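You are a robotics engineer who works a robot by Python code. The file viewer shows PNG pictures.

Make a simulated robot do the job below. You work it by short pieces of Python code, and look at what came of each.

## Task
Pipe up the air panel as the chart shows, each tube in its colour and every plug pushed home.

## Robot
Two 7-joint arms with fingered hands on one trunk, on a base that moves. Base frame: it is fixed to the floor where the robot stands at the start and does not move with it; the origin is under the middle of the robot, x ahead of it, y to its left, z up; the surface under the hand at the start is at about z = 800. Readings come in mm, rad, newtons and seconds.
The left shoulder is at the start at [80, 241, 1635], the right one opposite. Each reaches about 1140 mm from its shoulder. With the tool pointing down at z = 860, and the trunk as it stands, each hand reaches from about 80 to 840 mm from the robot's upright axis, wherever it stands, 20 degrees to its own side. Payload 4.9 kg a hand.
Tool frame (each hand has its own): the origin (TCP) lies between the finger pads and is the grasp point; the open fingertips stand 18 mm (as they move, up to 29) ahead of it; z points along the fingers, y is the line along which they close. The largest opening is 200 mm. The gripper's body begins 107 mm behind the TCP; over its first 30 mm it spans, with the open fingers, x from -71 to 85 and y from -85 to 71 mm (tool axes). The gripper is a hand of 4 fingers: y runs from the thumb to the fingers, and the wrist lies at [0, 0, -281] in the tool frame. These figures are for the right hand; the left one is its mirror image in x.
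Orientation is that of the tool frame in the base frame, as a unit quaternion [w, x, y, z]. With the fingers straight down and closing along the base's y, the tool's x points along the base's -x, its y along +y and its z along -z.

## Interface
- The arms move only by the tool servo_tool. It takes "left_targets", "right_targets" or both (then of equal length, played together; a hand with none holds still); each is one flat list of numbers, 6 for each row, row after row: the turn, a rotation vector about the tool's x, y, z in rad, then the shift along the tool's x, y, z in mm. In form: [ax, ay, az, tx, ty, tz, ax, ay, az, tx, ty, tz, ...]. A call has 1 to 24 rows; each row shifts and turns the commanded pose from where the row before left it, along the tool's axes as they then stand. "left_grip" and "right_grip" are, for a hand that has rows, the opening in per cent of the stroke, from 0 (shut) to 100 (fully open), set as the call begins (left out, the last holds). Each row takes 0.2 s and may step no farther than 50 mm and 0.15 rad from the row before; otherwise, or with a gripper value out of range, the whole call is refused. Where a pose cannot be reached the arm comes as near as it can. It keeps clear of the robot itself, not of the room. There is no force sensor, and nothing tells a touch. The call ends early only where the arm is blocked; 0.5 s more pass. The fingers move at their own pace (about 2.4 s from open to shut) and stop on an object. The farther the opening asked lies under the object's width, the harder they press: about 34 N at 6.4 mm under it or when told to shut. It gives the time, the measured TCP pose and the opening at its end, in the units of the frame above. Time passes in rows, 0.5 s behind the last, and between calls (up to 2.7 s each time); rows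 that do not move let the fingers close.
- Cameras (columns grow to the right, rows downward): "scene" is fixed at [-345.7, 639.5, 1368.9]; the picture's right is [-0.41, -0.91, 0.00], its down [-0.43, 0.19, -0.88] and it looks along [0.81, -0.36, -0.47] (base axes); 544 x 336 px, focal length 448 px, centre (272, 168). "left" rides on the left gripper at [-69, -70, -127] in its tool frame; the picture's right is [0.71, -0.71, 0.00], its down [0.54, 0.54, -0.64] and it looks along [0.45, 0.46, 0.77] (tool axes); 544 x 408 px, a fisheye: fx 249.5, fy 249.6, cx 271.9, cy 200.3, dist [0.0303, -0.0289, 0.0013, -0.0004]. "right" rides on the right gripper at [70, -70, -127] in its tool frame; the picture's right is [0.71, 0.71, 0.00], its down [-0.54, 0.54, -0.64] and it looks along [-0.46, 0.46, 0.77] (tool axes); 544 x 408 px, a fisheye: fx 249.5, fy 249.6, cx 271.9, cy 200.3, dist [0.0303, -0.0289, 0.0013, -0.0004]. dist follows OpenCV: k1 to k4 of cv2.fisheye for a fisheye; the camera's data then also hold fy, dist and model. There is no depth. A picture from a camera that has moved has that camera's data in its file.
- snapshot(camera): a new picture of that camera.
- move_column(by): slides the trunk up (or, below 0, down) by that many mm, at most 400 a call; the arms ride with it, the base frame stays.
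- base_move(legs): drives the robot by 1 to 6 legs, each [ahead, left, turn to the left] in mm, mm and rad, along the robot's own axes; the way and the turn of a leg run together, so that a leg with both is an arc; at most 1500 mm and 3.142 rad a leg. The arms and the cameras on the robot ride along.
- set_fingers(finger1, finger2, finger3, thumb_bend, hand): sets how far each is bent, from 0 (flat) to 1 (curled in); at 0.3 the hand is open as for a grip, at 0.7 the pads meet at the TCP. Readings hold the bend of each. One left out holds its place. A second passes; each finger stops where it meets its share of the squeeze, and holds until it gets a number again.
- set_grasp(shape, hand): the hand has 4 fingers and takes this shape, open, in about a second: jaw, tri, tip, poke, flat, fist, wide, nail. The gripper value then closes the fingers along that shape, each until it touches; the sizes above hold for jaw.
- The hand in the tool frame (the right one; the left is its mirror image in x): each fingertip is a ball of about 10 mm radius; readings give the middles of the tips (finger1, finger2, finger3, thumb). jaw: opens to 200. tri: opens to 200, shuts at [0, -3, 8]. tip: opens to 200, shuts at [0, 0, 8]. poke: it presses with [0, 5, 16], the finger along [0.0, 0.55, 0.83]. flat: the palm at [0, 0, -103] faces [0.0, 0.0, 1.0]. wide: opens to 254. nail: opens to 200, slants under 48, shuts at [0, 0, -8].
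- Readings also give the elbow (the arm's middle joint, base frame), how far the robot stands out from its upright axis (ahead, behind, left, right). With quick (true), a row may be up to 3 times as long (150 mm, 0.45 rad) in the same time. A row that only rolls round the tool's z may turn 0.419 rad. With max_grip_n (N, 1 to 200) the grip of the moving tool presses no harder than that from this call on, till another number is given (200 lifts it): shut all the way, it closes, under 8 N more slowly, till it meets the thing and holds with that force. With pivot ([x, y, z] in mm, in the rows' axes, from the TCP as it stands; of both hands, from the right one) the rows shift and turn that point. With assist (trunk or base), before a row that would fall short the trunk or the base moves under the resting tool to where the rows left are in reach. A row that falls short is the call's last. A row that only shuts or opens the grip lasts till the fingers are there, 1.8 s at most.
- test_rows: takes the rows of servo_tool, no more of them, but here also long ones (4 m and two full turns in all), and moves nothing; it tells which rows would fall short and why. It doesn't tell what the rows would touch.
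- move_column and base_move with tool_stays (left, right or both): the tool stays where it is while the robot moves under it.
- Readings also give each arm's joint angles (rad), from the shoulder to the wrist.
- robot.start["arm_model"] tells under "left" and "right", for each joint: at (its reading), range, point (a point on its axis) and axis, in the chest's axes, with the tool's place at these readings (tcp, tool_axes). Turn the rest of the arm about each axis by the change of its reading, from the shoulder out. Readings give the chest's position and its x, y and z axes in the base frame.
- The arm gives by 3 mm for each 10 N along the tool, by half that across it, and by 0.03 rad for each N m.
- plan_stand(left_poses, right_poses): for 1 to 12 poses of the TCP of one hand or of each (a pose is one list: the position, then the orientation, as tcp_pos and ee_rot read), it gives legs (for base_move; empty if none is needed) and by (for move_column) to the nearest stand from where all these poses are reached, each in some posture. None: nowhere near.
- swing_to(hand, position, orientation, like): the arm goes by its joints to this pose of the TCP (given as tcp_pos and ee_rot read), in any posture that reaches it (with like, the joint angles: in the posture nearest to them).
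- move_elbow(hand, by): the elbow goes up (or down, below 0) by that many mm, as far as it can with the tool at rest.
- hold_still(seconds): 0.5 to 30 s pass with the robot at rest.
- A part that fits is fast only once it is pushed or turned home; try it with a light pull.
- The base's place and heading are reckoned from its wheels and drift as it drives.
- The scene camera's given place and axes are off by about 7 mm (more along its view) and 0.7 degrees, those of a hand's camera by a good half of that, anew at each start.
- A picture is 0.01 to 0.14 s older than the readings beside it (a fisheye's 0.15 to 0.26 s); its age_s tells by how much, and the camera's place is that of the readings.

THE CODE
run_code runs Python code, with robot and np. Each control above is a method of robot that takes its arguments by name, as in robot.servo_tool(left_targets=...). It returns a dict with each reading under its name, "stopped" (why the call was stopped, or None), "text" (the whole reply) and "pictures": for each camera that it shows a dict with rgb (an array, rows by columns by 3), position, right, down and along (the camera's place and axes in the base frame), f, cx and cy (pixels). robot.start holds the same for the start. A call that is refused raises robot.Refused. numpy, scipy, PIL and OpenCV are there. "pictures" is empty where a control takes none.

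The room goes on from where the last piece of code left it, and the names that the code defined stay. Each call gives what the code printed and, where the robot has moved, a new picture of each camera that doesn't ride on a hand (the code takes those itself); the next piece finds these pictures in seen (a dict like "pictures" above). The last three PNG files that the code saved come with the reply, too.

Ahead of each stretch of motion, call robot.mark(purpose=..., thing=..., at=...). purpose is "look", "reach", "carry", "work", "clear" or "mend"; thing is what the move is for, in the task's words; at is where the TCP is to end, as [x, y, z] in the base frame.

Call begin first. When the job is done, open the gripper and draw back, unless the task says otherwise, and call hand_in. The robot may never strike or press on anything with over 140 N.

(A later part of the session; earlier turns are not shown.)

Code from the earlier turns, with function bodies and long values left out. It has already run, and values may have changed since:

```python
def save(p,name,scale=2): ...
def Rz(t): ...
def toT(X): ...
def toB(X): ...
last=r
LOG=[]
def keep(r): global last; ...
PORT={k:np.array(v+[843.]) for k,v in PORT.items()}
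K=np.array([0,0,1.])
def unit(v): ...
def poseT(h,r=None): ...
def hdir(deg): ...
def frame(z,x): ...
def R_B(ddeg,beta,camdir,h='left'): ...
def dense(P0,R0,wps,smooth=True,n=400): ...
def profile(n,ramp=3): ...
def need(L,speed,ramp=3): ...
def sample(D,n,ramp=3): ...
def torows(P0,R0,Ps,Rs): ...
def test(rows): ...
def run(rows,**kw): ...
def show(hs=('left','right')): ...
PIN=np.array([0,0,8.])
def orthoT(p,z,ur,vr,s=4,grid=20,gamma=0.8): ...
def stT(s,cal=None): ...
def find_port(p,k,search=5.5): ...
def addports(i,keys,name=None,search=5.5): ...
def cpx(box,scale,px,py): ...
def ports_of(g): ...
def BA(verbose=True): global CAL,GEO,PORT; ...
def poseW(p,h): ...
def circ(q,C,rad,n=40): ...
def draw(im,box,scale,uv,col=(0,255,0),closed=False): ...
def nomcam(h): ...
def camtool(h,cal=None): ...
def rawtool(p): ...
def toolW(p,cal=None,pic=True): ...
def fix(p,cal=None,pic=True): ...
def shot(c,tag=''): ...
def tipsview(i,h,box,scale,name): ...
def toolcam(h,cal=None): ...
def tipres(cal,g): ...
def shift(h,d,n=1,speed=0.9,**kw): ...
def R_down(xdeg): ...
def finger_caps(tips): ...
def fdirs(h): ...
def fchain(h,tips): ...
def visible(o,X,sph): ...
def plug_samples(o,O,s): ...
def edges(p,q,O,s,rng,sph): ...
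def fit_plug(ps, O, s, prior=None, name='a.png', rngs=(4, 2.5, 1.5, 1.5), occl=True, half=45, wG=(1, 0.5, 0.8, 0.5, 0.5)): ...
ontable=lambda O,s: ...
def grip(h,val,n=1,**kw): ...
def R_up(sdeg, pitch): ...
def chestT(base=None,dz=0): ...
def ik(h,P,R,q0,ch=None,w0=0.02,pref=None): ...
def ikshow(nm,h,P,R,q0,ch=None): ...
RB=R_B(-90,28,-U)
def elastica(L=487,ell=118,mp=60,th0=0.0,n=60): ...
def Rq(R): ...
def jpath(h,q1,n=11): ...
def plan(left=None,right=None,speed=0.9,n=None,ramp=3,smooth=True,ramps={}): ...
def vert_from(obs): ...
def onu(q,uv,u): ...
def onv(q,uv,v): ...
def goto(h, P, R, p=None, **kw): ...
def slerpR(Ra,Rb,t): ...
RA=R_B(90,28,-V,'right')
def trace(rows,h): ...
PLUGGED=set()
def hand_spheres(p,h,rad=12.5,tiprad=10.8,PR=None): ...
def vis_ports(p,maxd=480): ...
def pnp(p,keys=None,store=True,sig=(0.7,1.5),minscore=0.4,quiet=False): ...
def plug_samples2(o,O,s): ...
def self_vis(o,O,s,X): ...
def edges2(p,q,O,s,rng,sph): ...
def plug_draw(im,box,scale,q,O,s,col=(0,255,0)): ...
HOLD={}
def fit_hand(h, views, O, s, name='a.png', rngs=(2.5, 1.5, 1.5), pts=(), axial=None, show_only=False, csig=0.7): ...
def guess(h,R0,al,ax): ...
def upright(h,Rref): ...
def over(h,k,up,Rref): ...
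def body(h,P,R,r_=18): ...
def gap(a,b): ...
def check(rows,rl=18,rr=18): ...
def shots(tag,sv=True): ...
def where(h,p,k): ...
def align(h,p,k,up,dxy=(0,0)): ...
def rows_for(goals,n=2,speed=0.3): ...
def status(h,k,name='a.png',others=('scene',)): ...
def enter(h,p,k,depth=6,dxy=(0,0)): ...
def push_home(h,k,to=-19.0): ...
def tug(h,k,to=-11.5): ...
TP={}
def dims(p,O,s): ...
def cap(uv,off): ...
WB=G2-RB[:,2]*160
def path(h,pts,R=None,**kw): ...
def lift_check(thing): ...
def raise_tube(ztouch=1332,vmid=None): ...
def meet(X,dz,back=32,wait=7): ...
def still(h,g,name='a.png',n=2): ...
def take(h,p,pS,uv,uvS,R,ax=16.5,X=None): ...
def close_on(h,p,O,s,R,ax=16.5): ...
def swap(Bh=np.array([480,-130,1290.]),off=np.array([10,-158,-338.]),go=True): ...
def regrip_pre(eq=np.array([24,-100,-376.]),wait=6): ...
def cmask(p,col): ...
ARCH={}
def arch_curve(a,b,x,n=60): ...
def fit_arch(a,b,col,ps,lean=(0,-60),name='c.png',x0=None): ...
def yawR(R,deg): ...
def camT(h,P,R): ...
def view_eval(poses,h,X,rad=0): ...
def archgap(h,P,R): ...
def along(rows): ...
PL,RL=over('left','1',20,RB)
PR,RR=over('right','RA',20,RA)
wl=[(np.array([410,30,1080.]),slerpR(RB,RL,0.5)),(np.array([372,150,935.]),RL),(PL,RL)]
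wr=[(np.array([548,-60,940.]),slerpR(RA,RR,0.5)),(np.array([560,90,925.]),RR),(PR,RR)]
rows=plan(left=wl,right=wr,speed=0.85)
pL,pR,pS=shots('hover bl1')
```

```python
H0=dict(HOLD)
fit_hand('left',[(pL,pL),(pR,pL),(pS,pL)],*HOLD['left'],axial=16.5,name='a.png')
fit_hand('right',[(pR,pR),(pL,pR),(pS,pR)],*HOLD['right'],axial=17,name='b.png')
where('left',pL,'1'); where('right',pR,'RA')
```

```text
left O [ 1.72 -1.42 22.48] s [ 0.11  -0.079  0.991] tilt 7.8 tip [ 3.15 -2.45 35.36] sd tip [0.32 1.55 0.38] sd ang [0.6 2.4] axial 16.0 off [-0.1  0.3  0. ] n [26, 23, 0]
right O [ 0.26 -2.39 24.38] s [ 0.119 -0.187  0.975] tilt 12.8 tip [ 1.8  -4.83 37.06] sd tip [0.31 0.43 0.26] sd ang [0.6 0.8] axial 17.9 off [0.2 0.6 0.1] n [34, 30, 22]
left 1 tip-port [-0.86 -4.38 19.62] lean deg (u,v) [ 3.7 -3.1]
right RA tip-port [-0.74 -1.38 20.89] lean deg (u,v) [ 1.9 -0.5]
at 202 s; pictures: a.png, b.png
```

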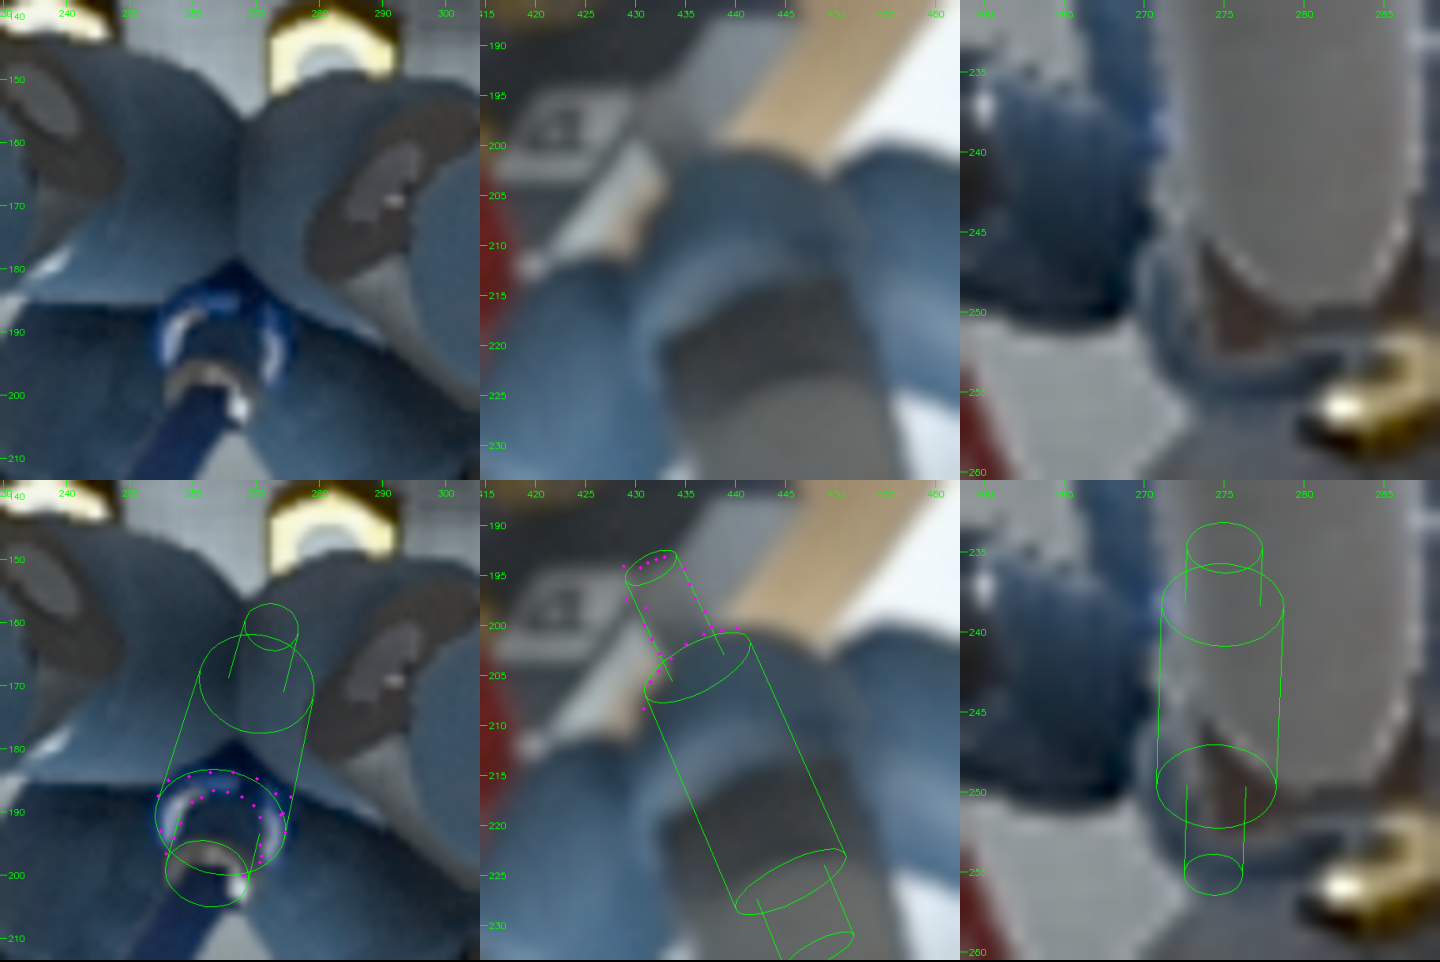

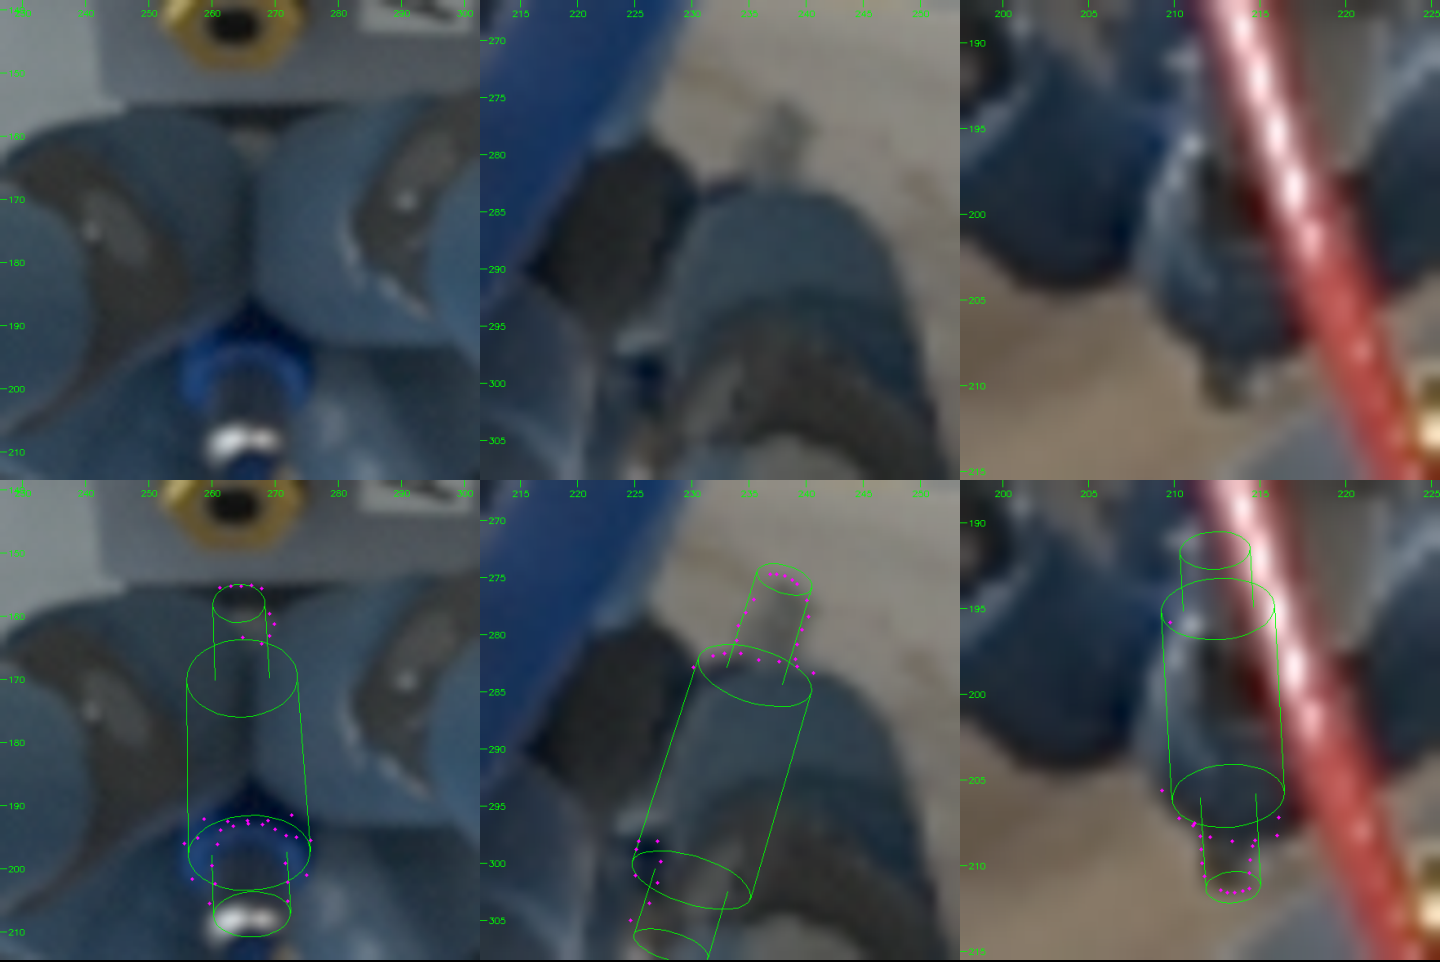

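```python
r=enter('right',pR,'RA'); d=status('right','RA',others=('left','scene'))
```

```text
right RA tip-port [ 1.14 -1.14 -5.97] lean deg (u,v) [ 0.1 -0.2]
[[12.0, 1.0, 6.2], [-0.6, 14.3, 7.7], [-15.3, 0.1, 7.3], [-0.3, -11.1, 6.7]] 9.0
at 204 s; pictures: scene, a.png
```

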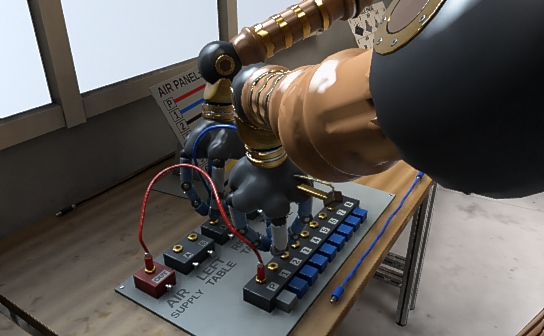

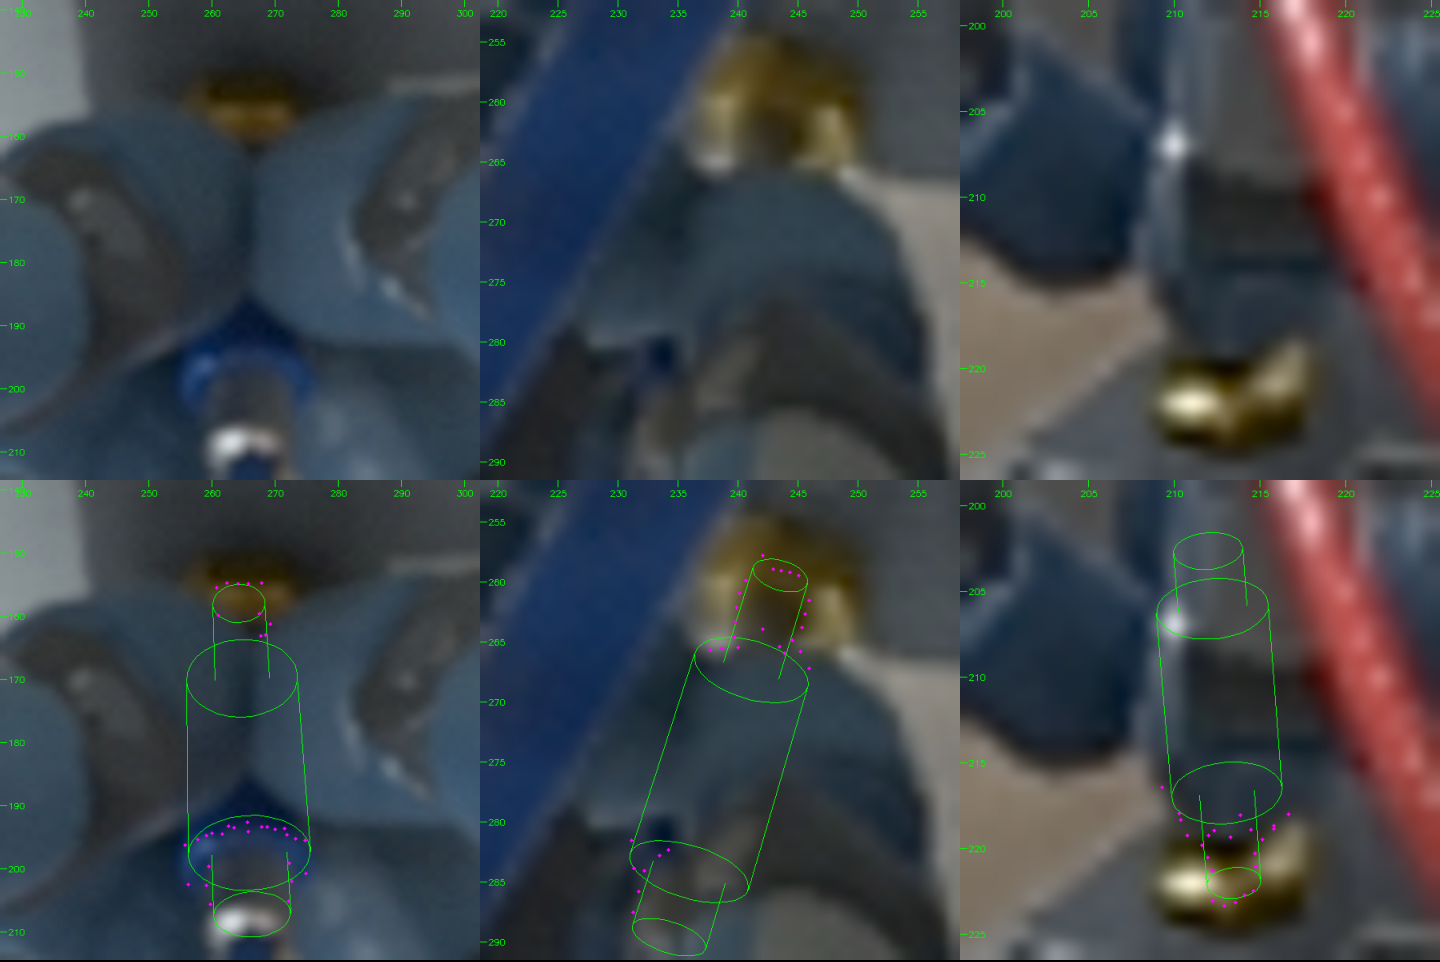

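```python
d1=push_home('right','RA'); d2=tug('right','RA')
```

```text
right RA tip-port [  0.73  -1.29 -15.29] lean deg (u,v) [ 0.1 -0.1]
right RA tip-port [  0.47  -1.4  -15.45] lean deg (u,v) [ 0.1 -0.3]
[[12.1, 0.8, 7.6], [-0.6, 14.3, 7.7], [-15.3, 0.1, 7.3], [-0.3, -11.1, 6.7]] 9.1
at 209 s; pictures: scene, a.png
```

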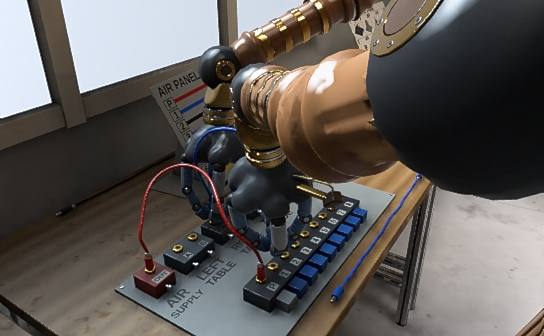

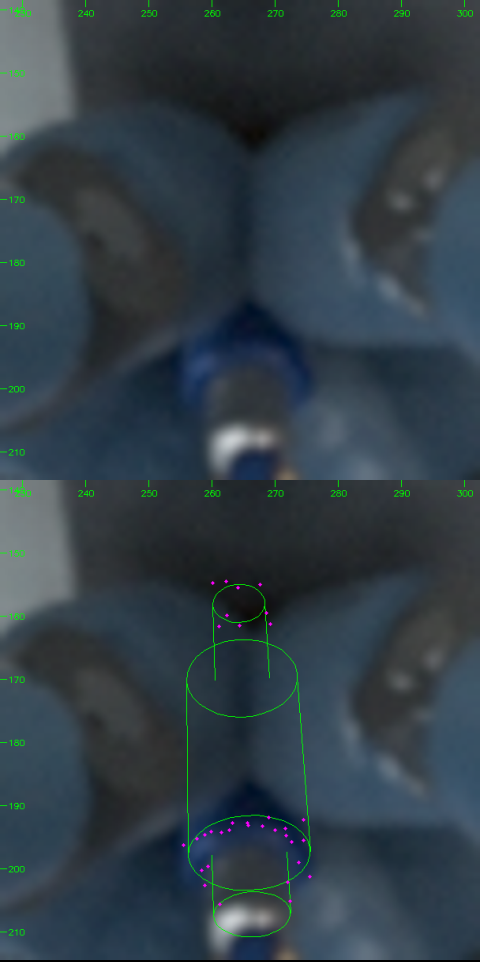

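```python
PLUGGED.add('RA')
PLn=poseT('left'); stem=PORT['1']+K*23+[0,-3,0]
for P in ([520,40,930],[480,0,930],[450,-20,930],[420,-30,930],[400,-60,930],[450,-80,930],[480,0,900],[450,-20,900]):
    for y in (0,-25,25):
        ps={'left':PLn,'right':(np.array(P,float),yawR(RR,y))}
        print(P,y,view_eval(ps,'right',stem),view_eval(ps,'right',PORT['1']),round(gap(body('left',*ps['left']),body('right',*ps['right'],35))))
print(R_down(180), RR)
```

```text
[520, 40, 930] 0 (362, -7, [363, 232]) (375, -2, [359, 220]) 90
[520, 40, 930] -25 (335, 6, [418, 201]) (349, 14, [412, 189]) 86
[520, 40, 930] 25 (376, -8, [303, 248]) (389, -6, [301, 235]) 107
[480, 0, 930] 0 (383, 0, [330, 247]) (397, 1, [328, 235]) 118
[480, 0, 930] -25 (363, 0, [391, 224]) (377, 2, [387, 212]) 105
[480, 0, 930] 25 (391, 7, [268, 254]) (403, 14, [267, 242]) 127
[450, -20, 930] 0 (395, -12, [309, 253]) (408, -5, [308, 241]) 132
[450, -20, 930] -25 (379, -8, [372, 236]) (392, -4, [369, 224]) 119
[450, -20, 930] 25 (398, 1, [245, 256]) (410, 2, [245, 244]) 131
[420, -30, 930] 0 (401, 0, [290, 256]) (414, 1, [289, 245]) 141
[420, -30, 930] -25 (389, -8, [354, 244]) (402, -5, [352, 232]) 124
[420, -30, 930] 25 (399, -11, [225, 254]) (412, -6, [226, 242]) 133
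[400, -60, 930] 0 (427, 10, [277, 264]) (440, 9, [277, 253]) 172
[400, -60, 930] -25 (417, -5, [345, 254]) (430, -5, [343, 243]) 154
[400, -60, 930] 25 (422, -2, [209, 259]) (434, -3, [210, 247]) 158
[450, -80, 930] 0 (450, -2, [305, 268]) (461, -9, [304, 257]) 191
[450, -80, 930] -25 (434, -9, [375, 251]) (446, -9, [373, 240]) 177
[450, -80, 930] 25 (450, 0, [234, 268]) (462, -5, [234, 257]) 187
[480, 0, 900] 0 (371, 0, [333, 265]) (383, 0, [331, 252]) 115
[480, 0, 900] -25 (350, -2, [396, 243]) (362, -1, [392, 230]) 101
[480, 0, 900] 25 (379, 9, [268, 272]) (390, 15, [267, 259]) 126
[450, -20, 900] 0 (383, -4, [311, 271]) (395, -9, [309, 258]) 136
[450, -20, 900] -25 (367, -9, [376, 254]) (379, -9, [373, 241]) 117
[450, -20, 900] 25 (386, 7, [244, 273]) (397, 2, [244, 260]) 129
[[-1.0000000e+00  1.2246468e-16 -0.0000000e+00]
 [ 1.2246468e-16  1.0000000e+00 -0.0000000e+00]
 [ 0.0000000e+00 -0.0000000e+00 -1.0000000e+00]] [[-0.71002537 -0.7040816  -0.01153562]
 [-0.69035099  0.69276184  0.20855823]
 [-0.13885057  0.15604526 -0.97794192]]
at 209 s; pictures: none, as the robot has not moved
```

```python
def view2(poses,h,X,rs):
    o,C=camT(h,*poses[h]); d=X-o; L=np.linalg.norm(d); d/=L; m=1e9
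    for k in poses:
        S=body(k,*poses[k],rs[k]); S=S[:-5] if k==h else S
        # finer sampling
        t=np.clip((S[:,:3]-o)@d,0,L); m=min(m,(np.linalg.norm(o+t[:,None]*d-S[:,:3],axis=1)-S[:,3]).min())
    c=C@d; th=np.arccos(c[2]); uv=np.array([272,200])+249.5*th*c[:2]/np.linalg.norm(c[:2])
    return round(L),round(m),uv.round().astype(int).tolist(),round(np.degrees(np.arctan2(d[1],d[0])))
for P in ([520,60,925],[500,30,925],[480,0,925],[460,-30,925],[440,-40,925]):
    for y in (-25,-45,-60):
        ps={'left':PLn,'right':(np.array(P,float),slerpR(yawR(RR,y),yawR(R_down(225),y),0.7))}
        print(P,y,view2(ps,'right',stem,{'left':13,'right':34}),view2(ps,'right',PORT['1'],{'left':13,'right':34}),round(gap(body('left',*ps['left']),body('right',*ps['right'],35))))
```

```text
[520, 60, 925] -25 (314, 0, [422, 208], 109) (330, 1, [414, 196], 108) 69
[520, 60, 925] -45 (290, 3, [454, 163], 103) (307, 15, [444, 153], 103) 80
[520, 60, 925] -60 (269, 2, [468, 121], 100) (287, 14, [457, 112], 100) 78
[500, 30, 925] -25 (334, -8, [407, 228], 103) (349, -7, [402, 216], 103) 77
[500, 30, 925] -45 (311, 5, [446, 188], 97) (327, 11, [438, 177], 97) 88
[500, 30, 925] -60 (290, 4, [467, 150], 94) (308, 17, [458, 140], 94) 92
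[480, 0, 925] -25 (356, -9, [394, 245], 98) (371, -11, [390, 233], 98) 96
[480, 0, 925] -45 (334, 4, [438, 210], 92) (349, 4, [431, 198], 92) 100
[480, 0, 925] -60 (314, 6, [466, 174], 89) (330, 18, [457, 163], 89) 111
[460, -30, 925] -25 (380, -3, [382, 259], 94) (394, -6, [379, 248], 94) 122
[460, -30, 925] -45 (360, 0, [431, 228], 88) (374, -1, [425, 217], 88) 121
[460, -30, 925] -60 (340, 7, [463, 195], 85) (355, 13, [455, 184], 85) 128
[440, -40, 925] -25 (388, 1, [370, 266], 90) (402, -1, [367, 255], 90) 131
[440, -40, 925] -45 (369, -3, [421, 238], 85) (384, -5, [416, 227], 85) 127
[440, -40, 925] -60 (351, 7, [455, 208], 81) (366, 9, [448, 197], 81) 132
at 209 s; pictures: none, as the robot has not moved
```

```python
Pv=np.array([478,-3,925.]); Rv=slerpR(yawR(RR,-50),yawR(R_down(225),-50),0.7)
robot.mark(purpose="clear",thing="blue tube's plug in RIGHT TABLE A",at=toB(Pv).round().tolist())
grip('right',24)
P0,R0=poseT('right')
r=run(plan(right=[(P0+[0,-5,30],R0),(P0+[-10,-60,52],yawR(R0,-8)),(Pv,Rv)],speed=0.7))
pR2=shot('right','view L stem'); pL2=shot('left','view L stem'); pS2=shot('scene','view L stem'); pnp(pR2); pnp(pL2); save(pR2,'right.png')
fit_hand('left',[(pL2,pL2),(pR2,pL2),(pR,pL)],*HOLD['left'],axial=16.5,name='a.png'); where('left',pL2,'1')
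```

```text
pnp 139 right [-0.84 -0.65 -0.68] [ 0.4  0.6 -0.8] {'1': 0.13, '2': 0.22, '4': 0.03, '5': 0.11, '6': 0.24, '7': 0.17, '8': 0.16, 'SH': 0.1}
pnp 140 left [-0.57 -0.3   0.2 ] [-0.4 -0.1 -0.5] {'4': 0.03, '5': 0.06, '6': 0.05, '7': 0.12}
left O [ 1.76 -1.43 22.49] s [ 0.112 -0.065  0.992] tilt 7.4 tip [ 3.22 -2.28 35.38] sd tip [0.3 0.6 0.2] sd ang [0.5 0.9] axial 16.0 off [-0.1  0.5  0. ] n [25, 41, 23]
left 1 tip-port [-0.7  -4.52 19.69] lean deg (u,v) [ 4.2 -3.5]
at 214 s; pictures: scene, right.png, a.png
```

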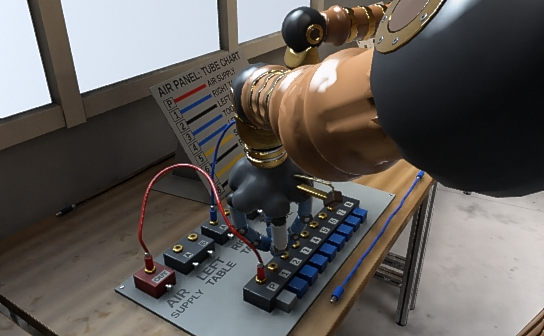

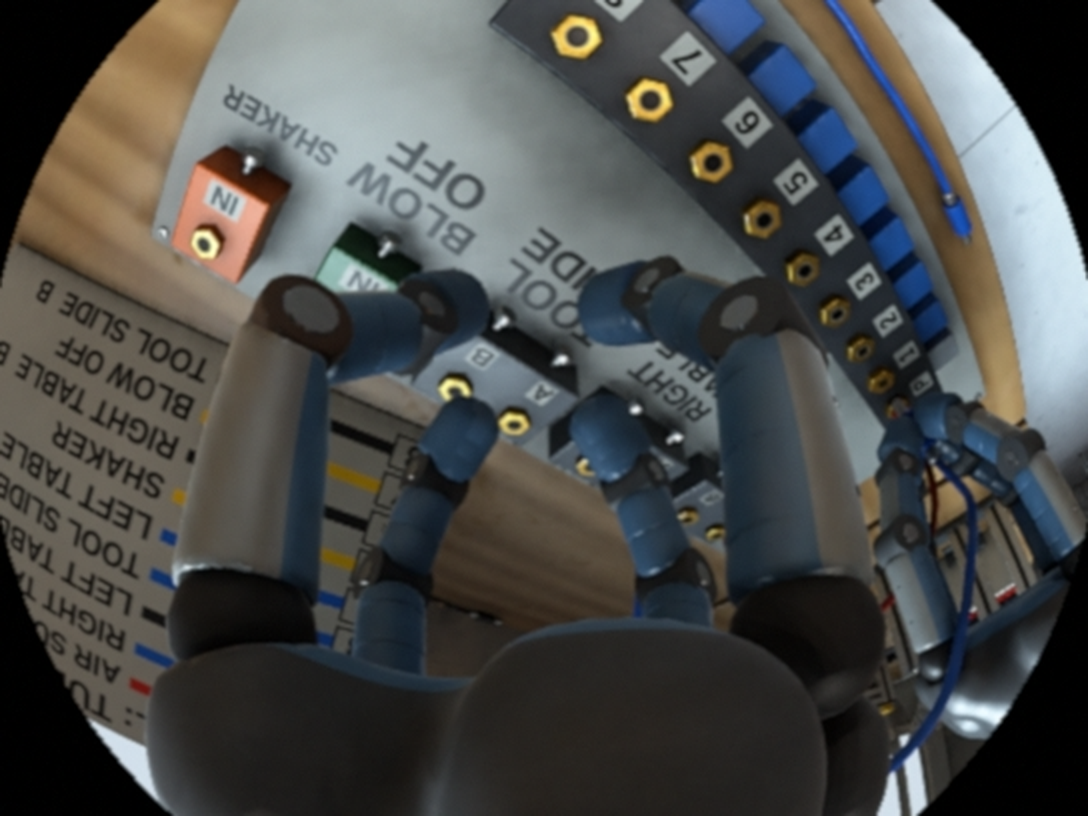

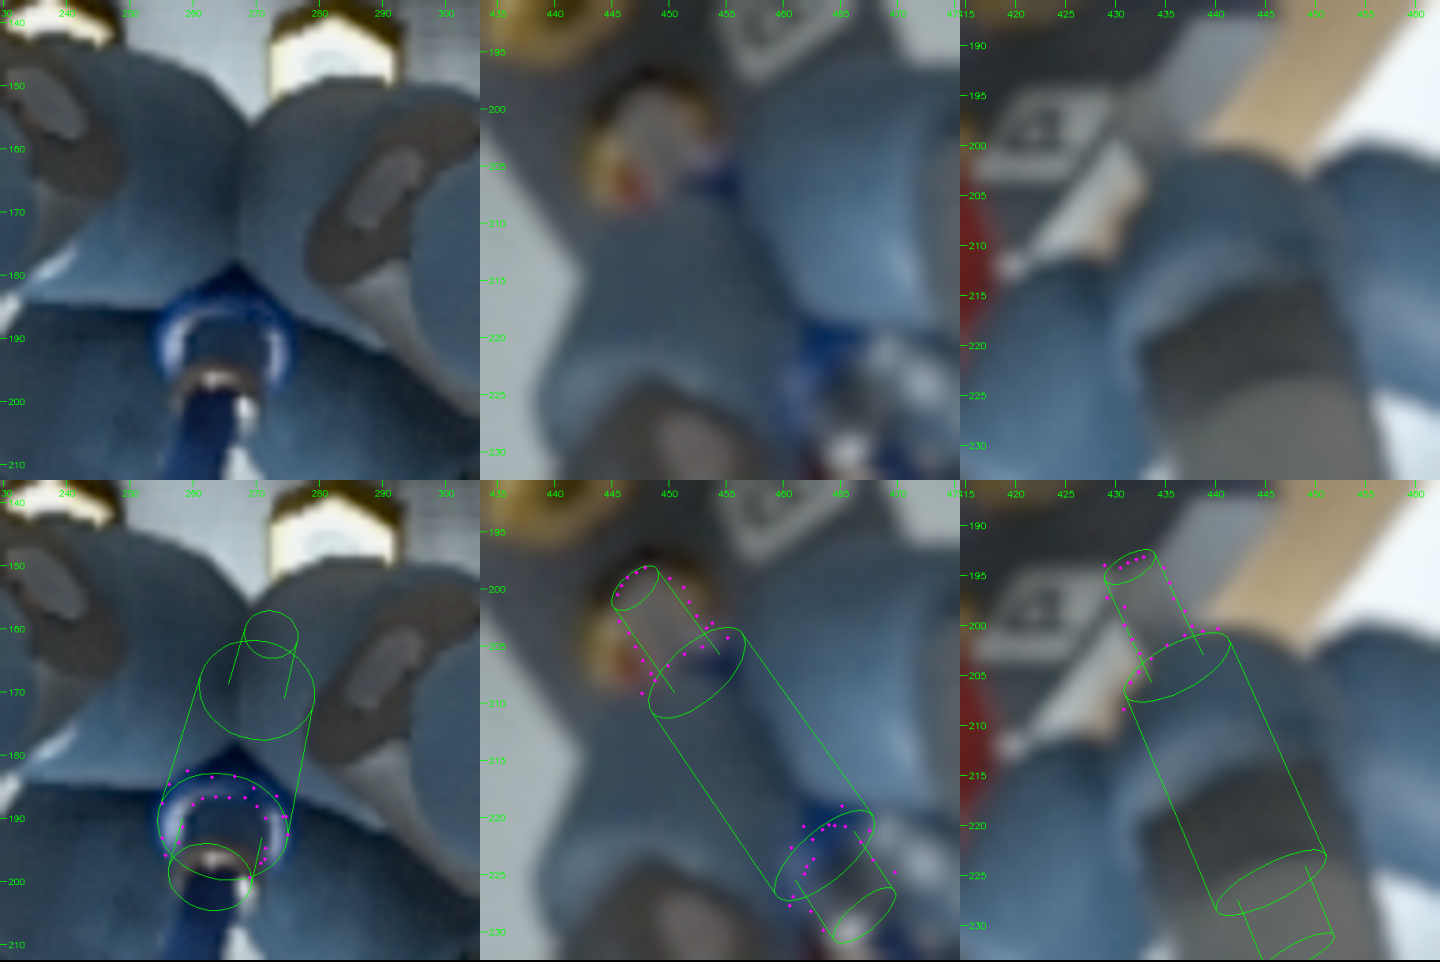

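```python
r=enter('left',pL2,'1'); d=status('left','1',others=('right','scene'))
```

```text
left 1 tip-port [-0.55  1.7  -4.47] lean deg (u,v) [0.1 0. ]
[[-13.1, -2.4, 7.5], [-1.9, 12.2, 5.8], [12.8, 1.1, 6.7], [0.2, -12.8, 6.7]] 11.6
at 215 s; pictures: scene, a.png
```

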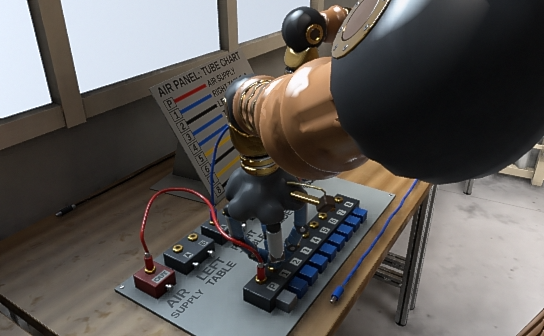

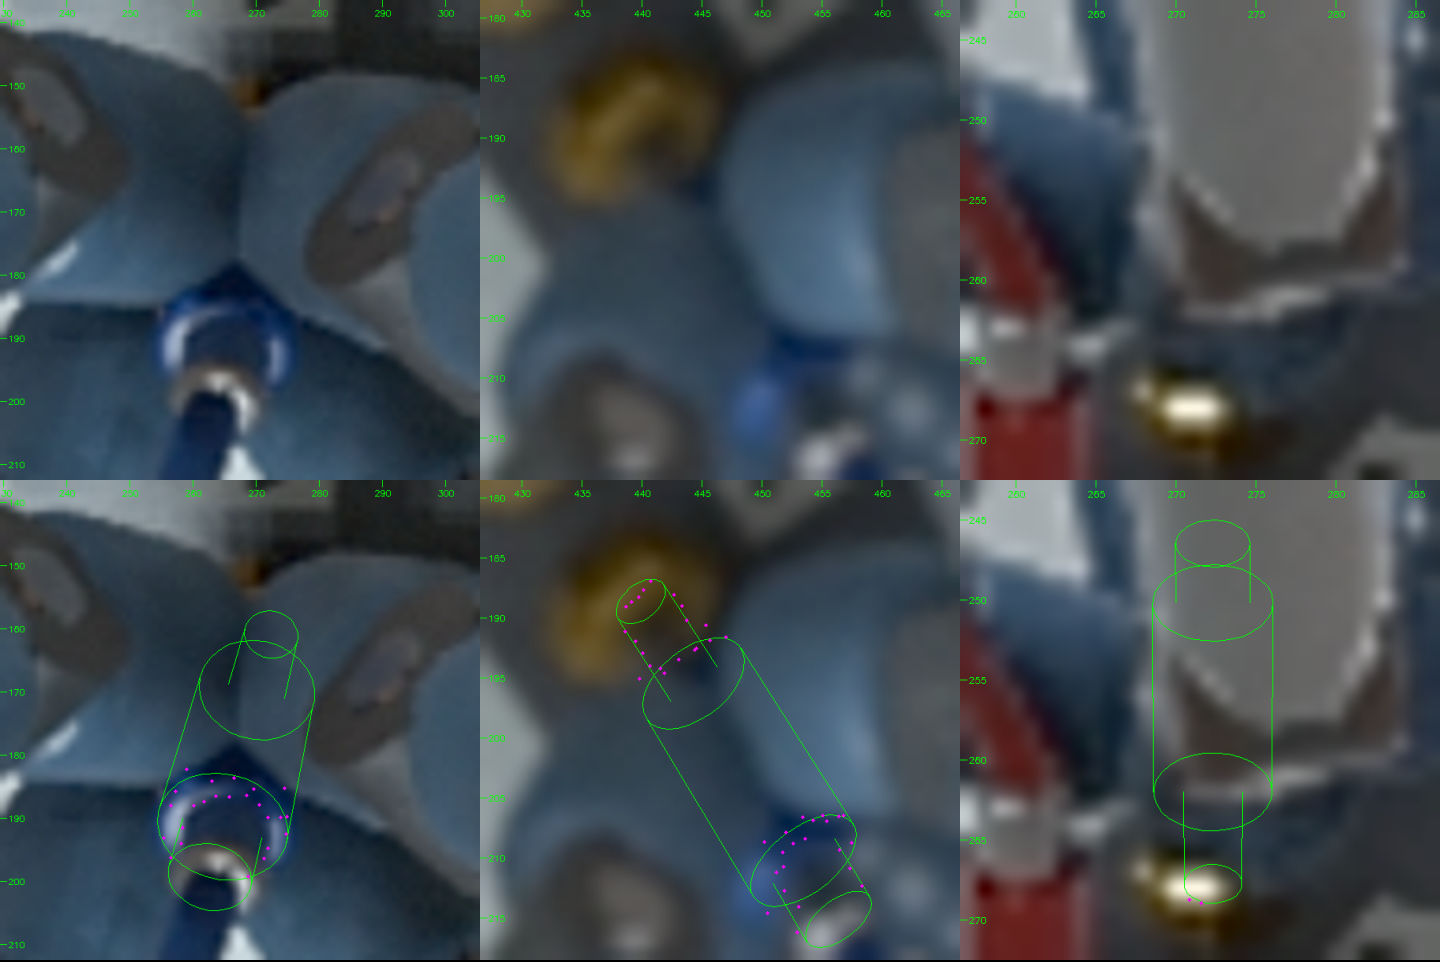

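```python
d1=push_home('left','1'); d2=tug('left','1')
```

```text
left 1 tip-port [ -0.19   1.02 -14.31] lean deg (u,v) [ 0. -0.]
left 1 tip-port [ -0.1    1.01 -13.87] lean deg (u,v) [0.  0.1]
[[-13.1, -2.4, 7.5], [-3.1, 13.4, 5.7], [11.8, 0.2, 6.0], [0.2, -12.8, 6.7]] 11.6
at 217 s; pictures: scene, a.png
```

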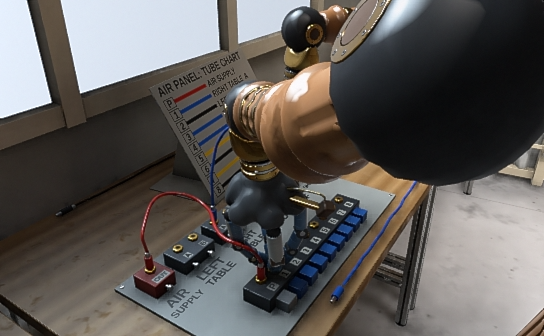

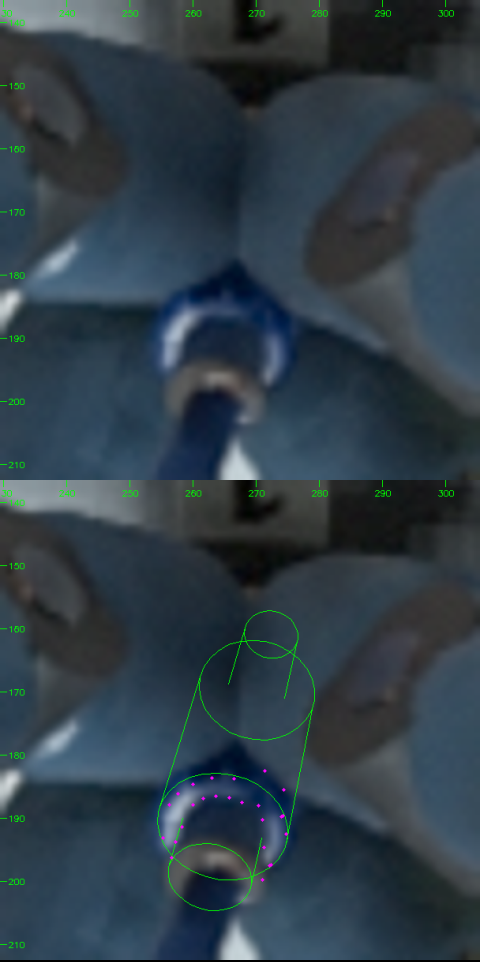

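```python
PLUGGED.add('1')
for p in LOG[95:122]:
    if p['cam']=='right':
        P,R=poseT('right',p['r']); print(p['id'],p['tag'],P.round(1),p['r']['right_gripper_width'],p['r']['right_fingertips'],p['r']['right_bend'])
print(PIN)
try: print(WB)
except: pass
```

```text
95 nail narrow [ 362.9 -433.6  823.1] 40.3 [[146.4, 0.4, -13.3], [0.5, 29.6, -8.2], [-140.7, -0.5, -8.0], [-0.5, -30.5, -7.9]] [0.0, 0.67, 0.0, 0.57]
96 nail down [ 363.8 -417.3  804.4] 40.5 [[146.4, 0.4, -13.3], [0.5, 29.6, -8.2], [-142.1, 0.8, -9.0], [0.6, -28.4, -8.6]] [0.0, 0.67, 0.0, 0.57]
97 nail shut [ 362.4 -418.6  802.5] 10.0 [[133.9, 0.2, -3.5], [0.5, 15.1, -7.8], [-133.5, 0.0, -2.6], [-0.6, -14.4, -8.6]] [0.13, 0.73, 0.12, 0.63]
98 nail lift [ 361.7 -418.6  826.1] 9.9 [[120.4, -0.5, 3.8], [0.5, 15.1, -7.8], [-128.2, 0.0, -0.5], [-0.6, -14.4, -8.6]] [0.22, 0.73, 0.18, 0.63]
100 lifted [ 480.7 -292.  1333. ] 6.9 [[116.2, 0.1, 5.6], [0.4, 14.7, -7.1], [-116.1, 0.0, 6.3], [0.1, -11.7, -8.7]] [0.26, 0.73, 0.26, 0.63]
116 swap end [ 490.6 -288.9  953.4] 7.0 [[116.2, 0.1, 5.6], [0.2, 14.4, -8.3], [-116.1, 0.0, 6.3], [0.1, -11.7, -8.7]] [0.26, 0.73, 0.26, 0.63]
118 pre [ 506.4 -244.9  950.9] 68.6 [[44.4, 0.8, 8.1], [0.3, 45.2, 7.6], [-44.0, 0.6, 8.2], [0.2, -43.7, 8.8]] [0.56, 0.56, 0.56, 0.56]
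120 pre [ 506.4 -244.9  950.9] 68.6 [[44.4, 0.8, 8.1], [0.3, 45.2, 7.6], [-44.0, 0.6, 8.2], [0.2, -43.7, 8.8]] [0.56, 0.56, 0.56, 0.56]
[0. 0. 8.]
[ 484.         -200.88454995 1046.27161486]
at 217 s; pictures: none, as the robot has not moved
```

```python
robot.mark(purpose="clear",thing="blue tube's plug in port 1",at=toB([360,200,1060]).round().tolist())
grip('left',24)
P0,R0=poseT('left'); Pr,Rr=poseT('right')
O,s=TP['bk1']; Pp=np.array([O[0]+18,O[1]+15,868.])
wl=[(P0+[0,0,35],R0),(P0+[-18,4,110],R0),(np.array([350,170,1090.]),slerpR(R0,RB,0.3)),(np.array([410,-10,1130.]),slerpR(R0,RB,0.7)),(WB,RB)]
wr=[(np.array([410,-260,925.]),slerpR(Rr,R_down(180),0.7)),(Pp,R_down(180))]
rows=plan(left=wl,right=wr,speed=0.9); check(rows,34,34); test(rows)
robot.mark(purpose="reach",thing="black tube for port 2",at=toB(Pp).round().tolist())
r=run(rows)
keep(robot.set_grasp(shape='nail',hand='right'))
pL,pR,pS=shots('above bk1'); show()
```

```text
dist [243, 281, 350, 391, 383, 373, 364, 354, 349] gap [100, 136, 205, 236, 225, 213, 197, 187, 186]
18 rows; every row is in reach
left fingertips at the last pose, as now bent (base frame): [[512.0, 58.0, 1050.0], [552.0, 83.0, 1050.0], [531.0, 123.0, 1025.0], [489.0, 93.0, 1028.0]]
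right fingertips at the last pose, as now bent (base frame): [[524.0, -226.0, 857.0], [534.0, -179.0, 858.0], [580.0, -190.0, 858.0], [571.0, -236.0, 857.0]]
left [ 486.3 -201.5 1046.3] z [-0.003 -0.467 -0.884] x [ 0.704  0.627 -0.333] q [0.508, 0.6, -1.503, 1.71, 0.84, -1.295, 0.281] elb [ 270.  286. 1268.] [0.61, 0.61, 0.6, 0.6] [[-34.7, -0.1, 8.3], [0.5, 32.8, 8.4], [33.8, 0.1, 8.3], [0.3, -34.3, 7.9]]
right [ 354.5 -471.6  865.8] z [ 0.001  0.004 -1.   ] x [-1.     0.008 -0.001] q [1.63, 0.984, -2.328, 1.761, 0.75, -1.091, -0.977] elb [  42. -647. 1362.] [0.0, 0.3, 0.0, 0.32] [[142.2, 0.0, -10.1], [0.0, 109.1, 8.9], [-142.4, 0.4, -9.7], [-0.1, -109.8, 9.1]]
t 224.5 base [-49.8 -48.4] 0.0108 chest z 1633.4
at 225 s; pictures: scene, left.png, right.png, scene.png
```

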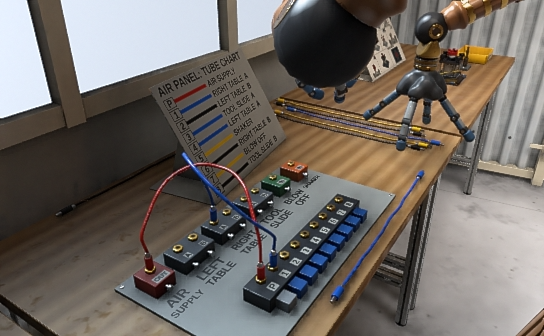

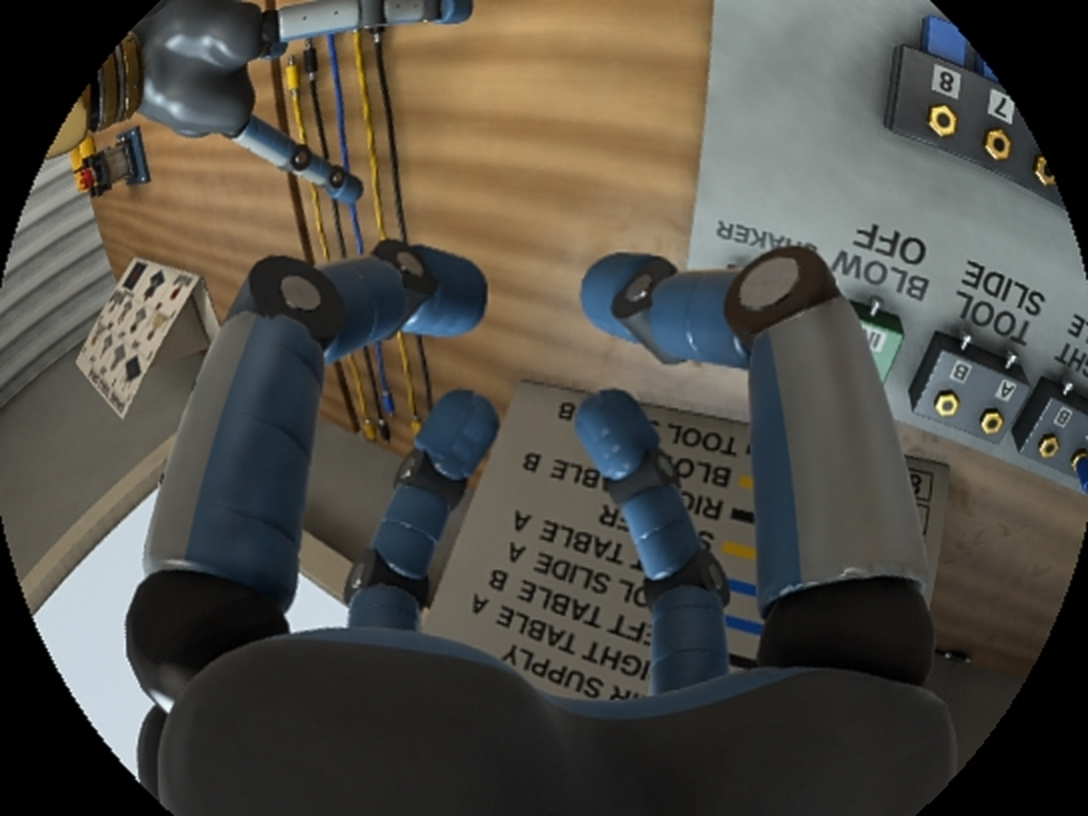

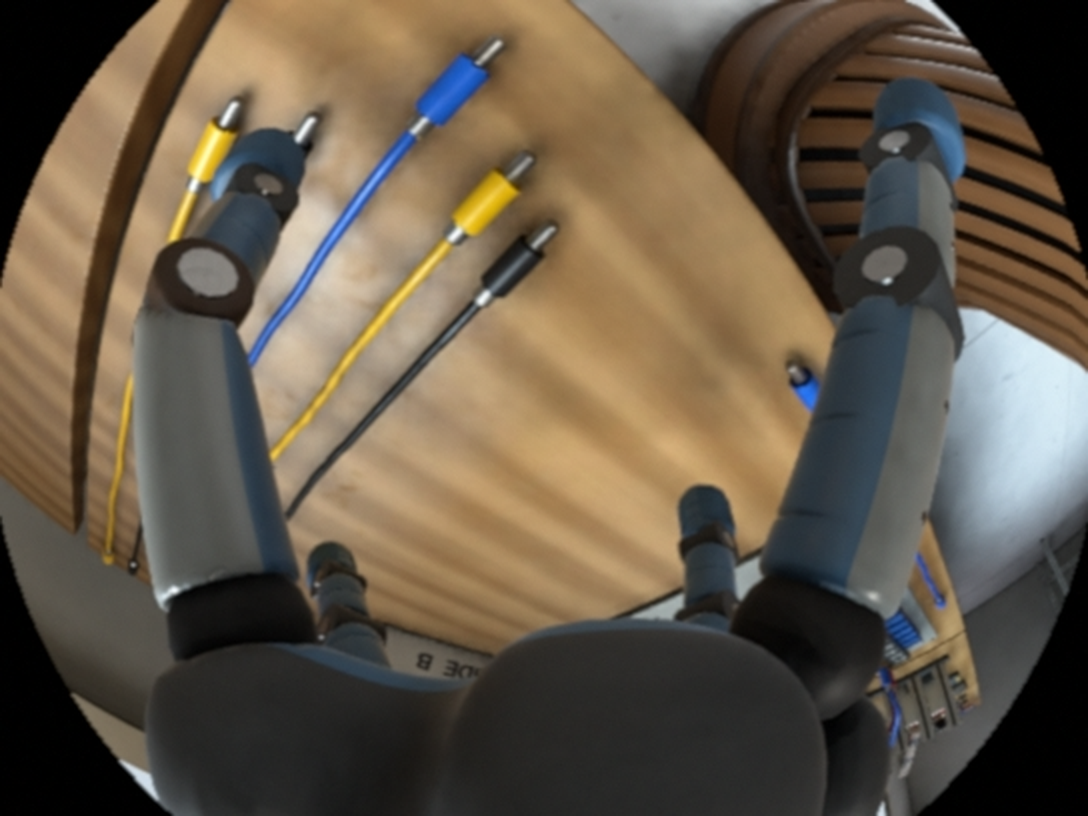

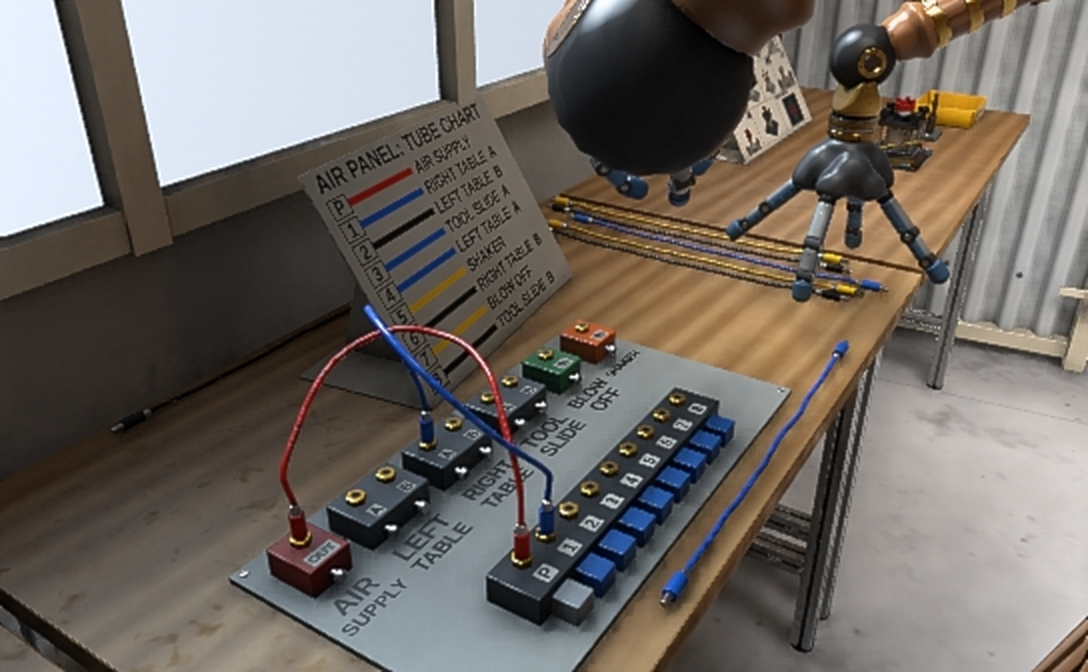

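```python
Ob,sb=fit_plug([pR],*TP['bk1'],ontable,name='a.png')
Oy,sy=fit_plug([pR],*TP['ye1'],ontable,name=None)
O2,s2=fit_plug([pR],np.array([299,-554,807.3]),hdir(180),ontable,name=None); TP['bl2']=(O2,s2)
fit_plug([pS],PORT['1'],-K,lambda O,s:np.r_[(O[:2]-PORT['1'][:2])/0.3,(s+K)/0.02],name='b.png')
fit_plug([pS,pL],PORT['RA'],-K,lambda O,s:np.r_[(O[:2]-PORT['RA'][:2])/0.3,(s+K)/0.02],name='c.png')
```

```text
plug O [ 337.84 -490.33  807.2 ] s [-0.999 -0.054  0.002] sd [0.24 0.17 0.32] [0.6 0.5] n [38] cost 12.1
plug O [ 325.24 -516.44  807.21] s [-1.    -0.025  0.   ] sd [0.18 0.13 0.32] [0.6 0.5] n [38] cost 6.5
plug O [ 299.21 -554.98  807.27] s [-1.    -0.016 -0.001] sd [0.15 0.12 0.3 ] [0.5 0.6] n [39] cost 4.8
plug O [387.5  207.71 844.46] s [ 0.025  0.007 -1.   ] sd [0.25 0.29 0.6 ] [1.3 1. ] n [35] cost 11.6
plug O [564.46 157.66 841.93] s [ 0.007  0.014 -1.   ] sd [0.21 0.23 0.36] [1.  0.8] n [34, 28] cost 12.1
at 225 s; pictures: a.png, b.png, c.png
```

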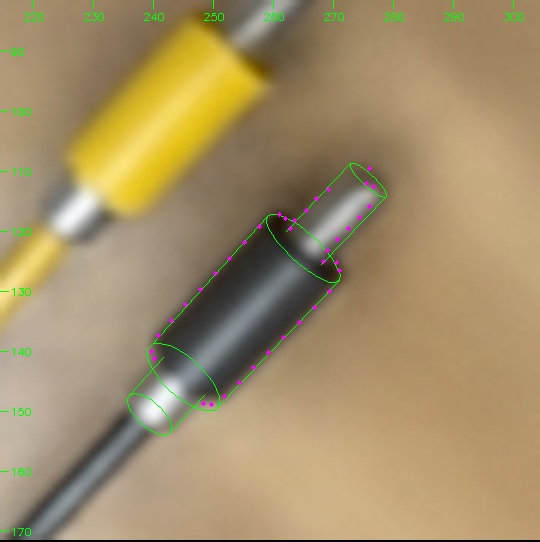

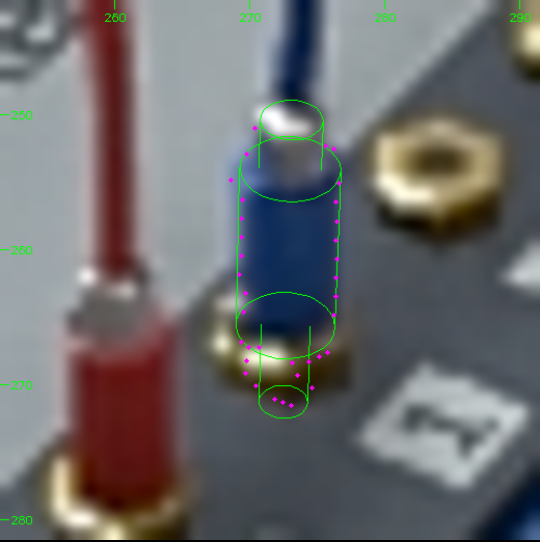

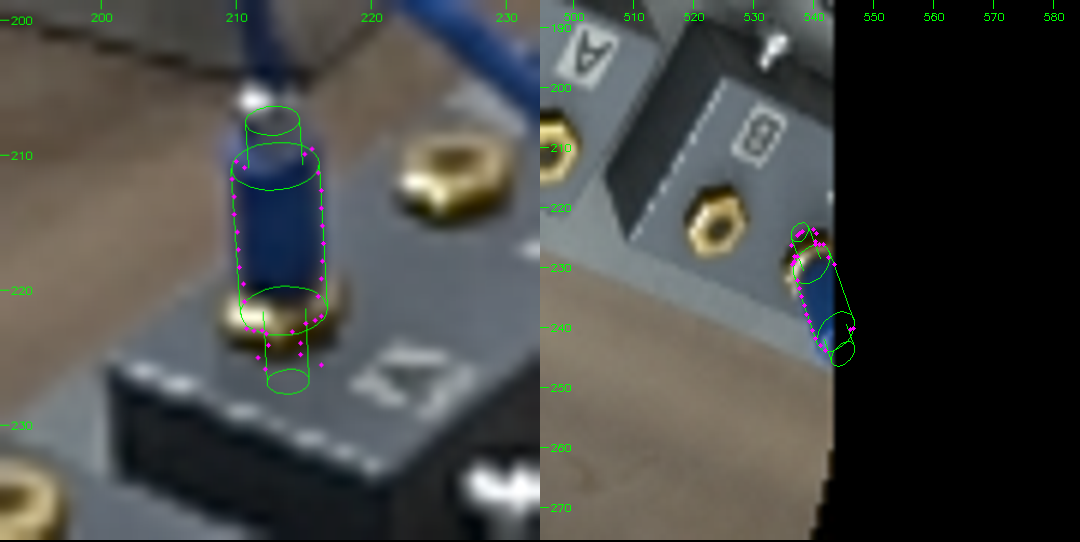

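```python
TP['bk1']=(Ob,sb); TP['ye1']=(Oy,sy)
g=Ob-sb*18.5; Pn=np.array([g[0],g[1]-14+30.5,824.])
robot.mark(purpose="reach",thing="black tube's plug",at=toB([g[0],g[1]+30,803]).round().tolist())
r=goto('right',Pn,R_down(181),pR,n=11,right_grip=20.5)
p=shot('right','nail narrow'); Ob,sb=fit_plug([p],Ob,sb,ontable,name=None); Oy,sy=fit_plug([p],Oy,sy,ontable,name=None)
P,R=toolW(p); tips=[toT(P+R@np.array(t)) for t in last['right_fingertips']]; print(np.round(tips,1), toT(P).round(1))
tipsview(p['id'],'right',(150,70,370,290),4,'a.png')
```

```text
plug O [ 336.9  -491.04  807.12] s [-0.997 -0.071  0.006] sd [0.22 0.19 0.37] [0.7 0.6] n [34] cost 9.4
plug O [ 324.4  -516.77  807.31] s [-1.    -0.018 -0.001] sd [0.17 0.13 0.3 ] [0.5 0.5] n [35] cost 10.1
[[ 209.7 -476.9  837.8]
 [ 354.9 -445.6  833.4]
 [ 498.1 -470.7  834.3]
 [ 355.7 -505.6  830.8]] [ 355.7 -473.9  824.7]
at 227 s; pictures: scene, a.png
```

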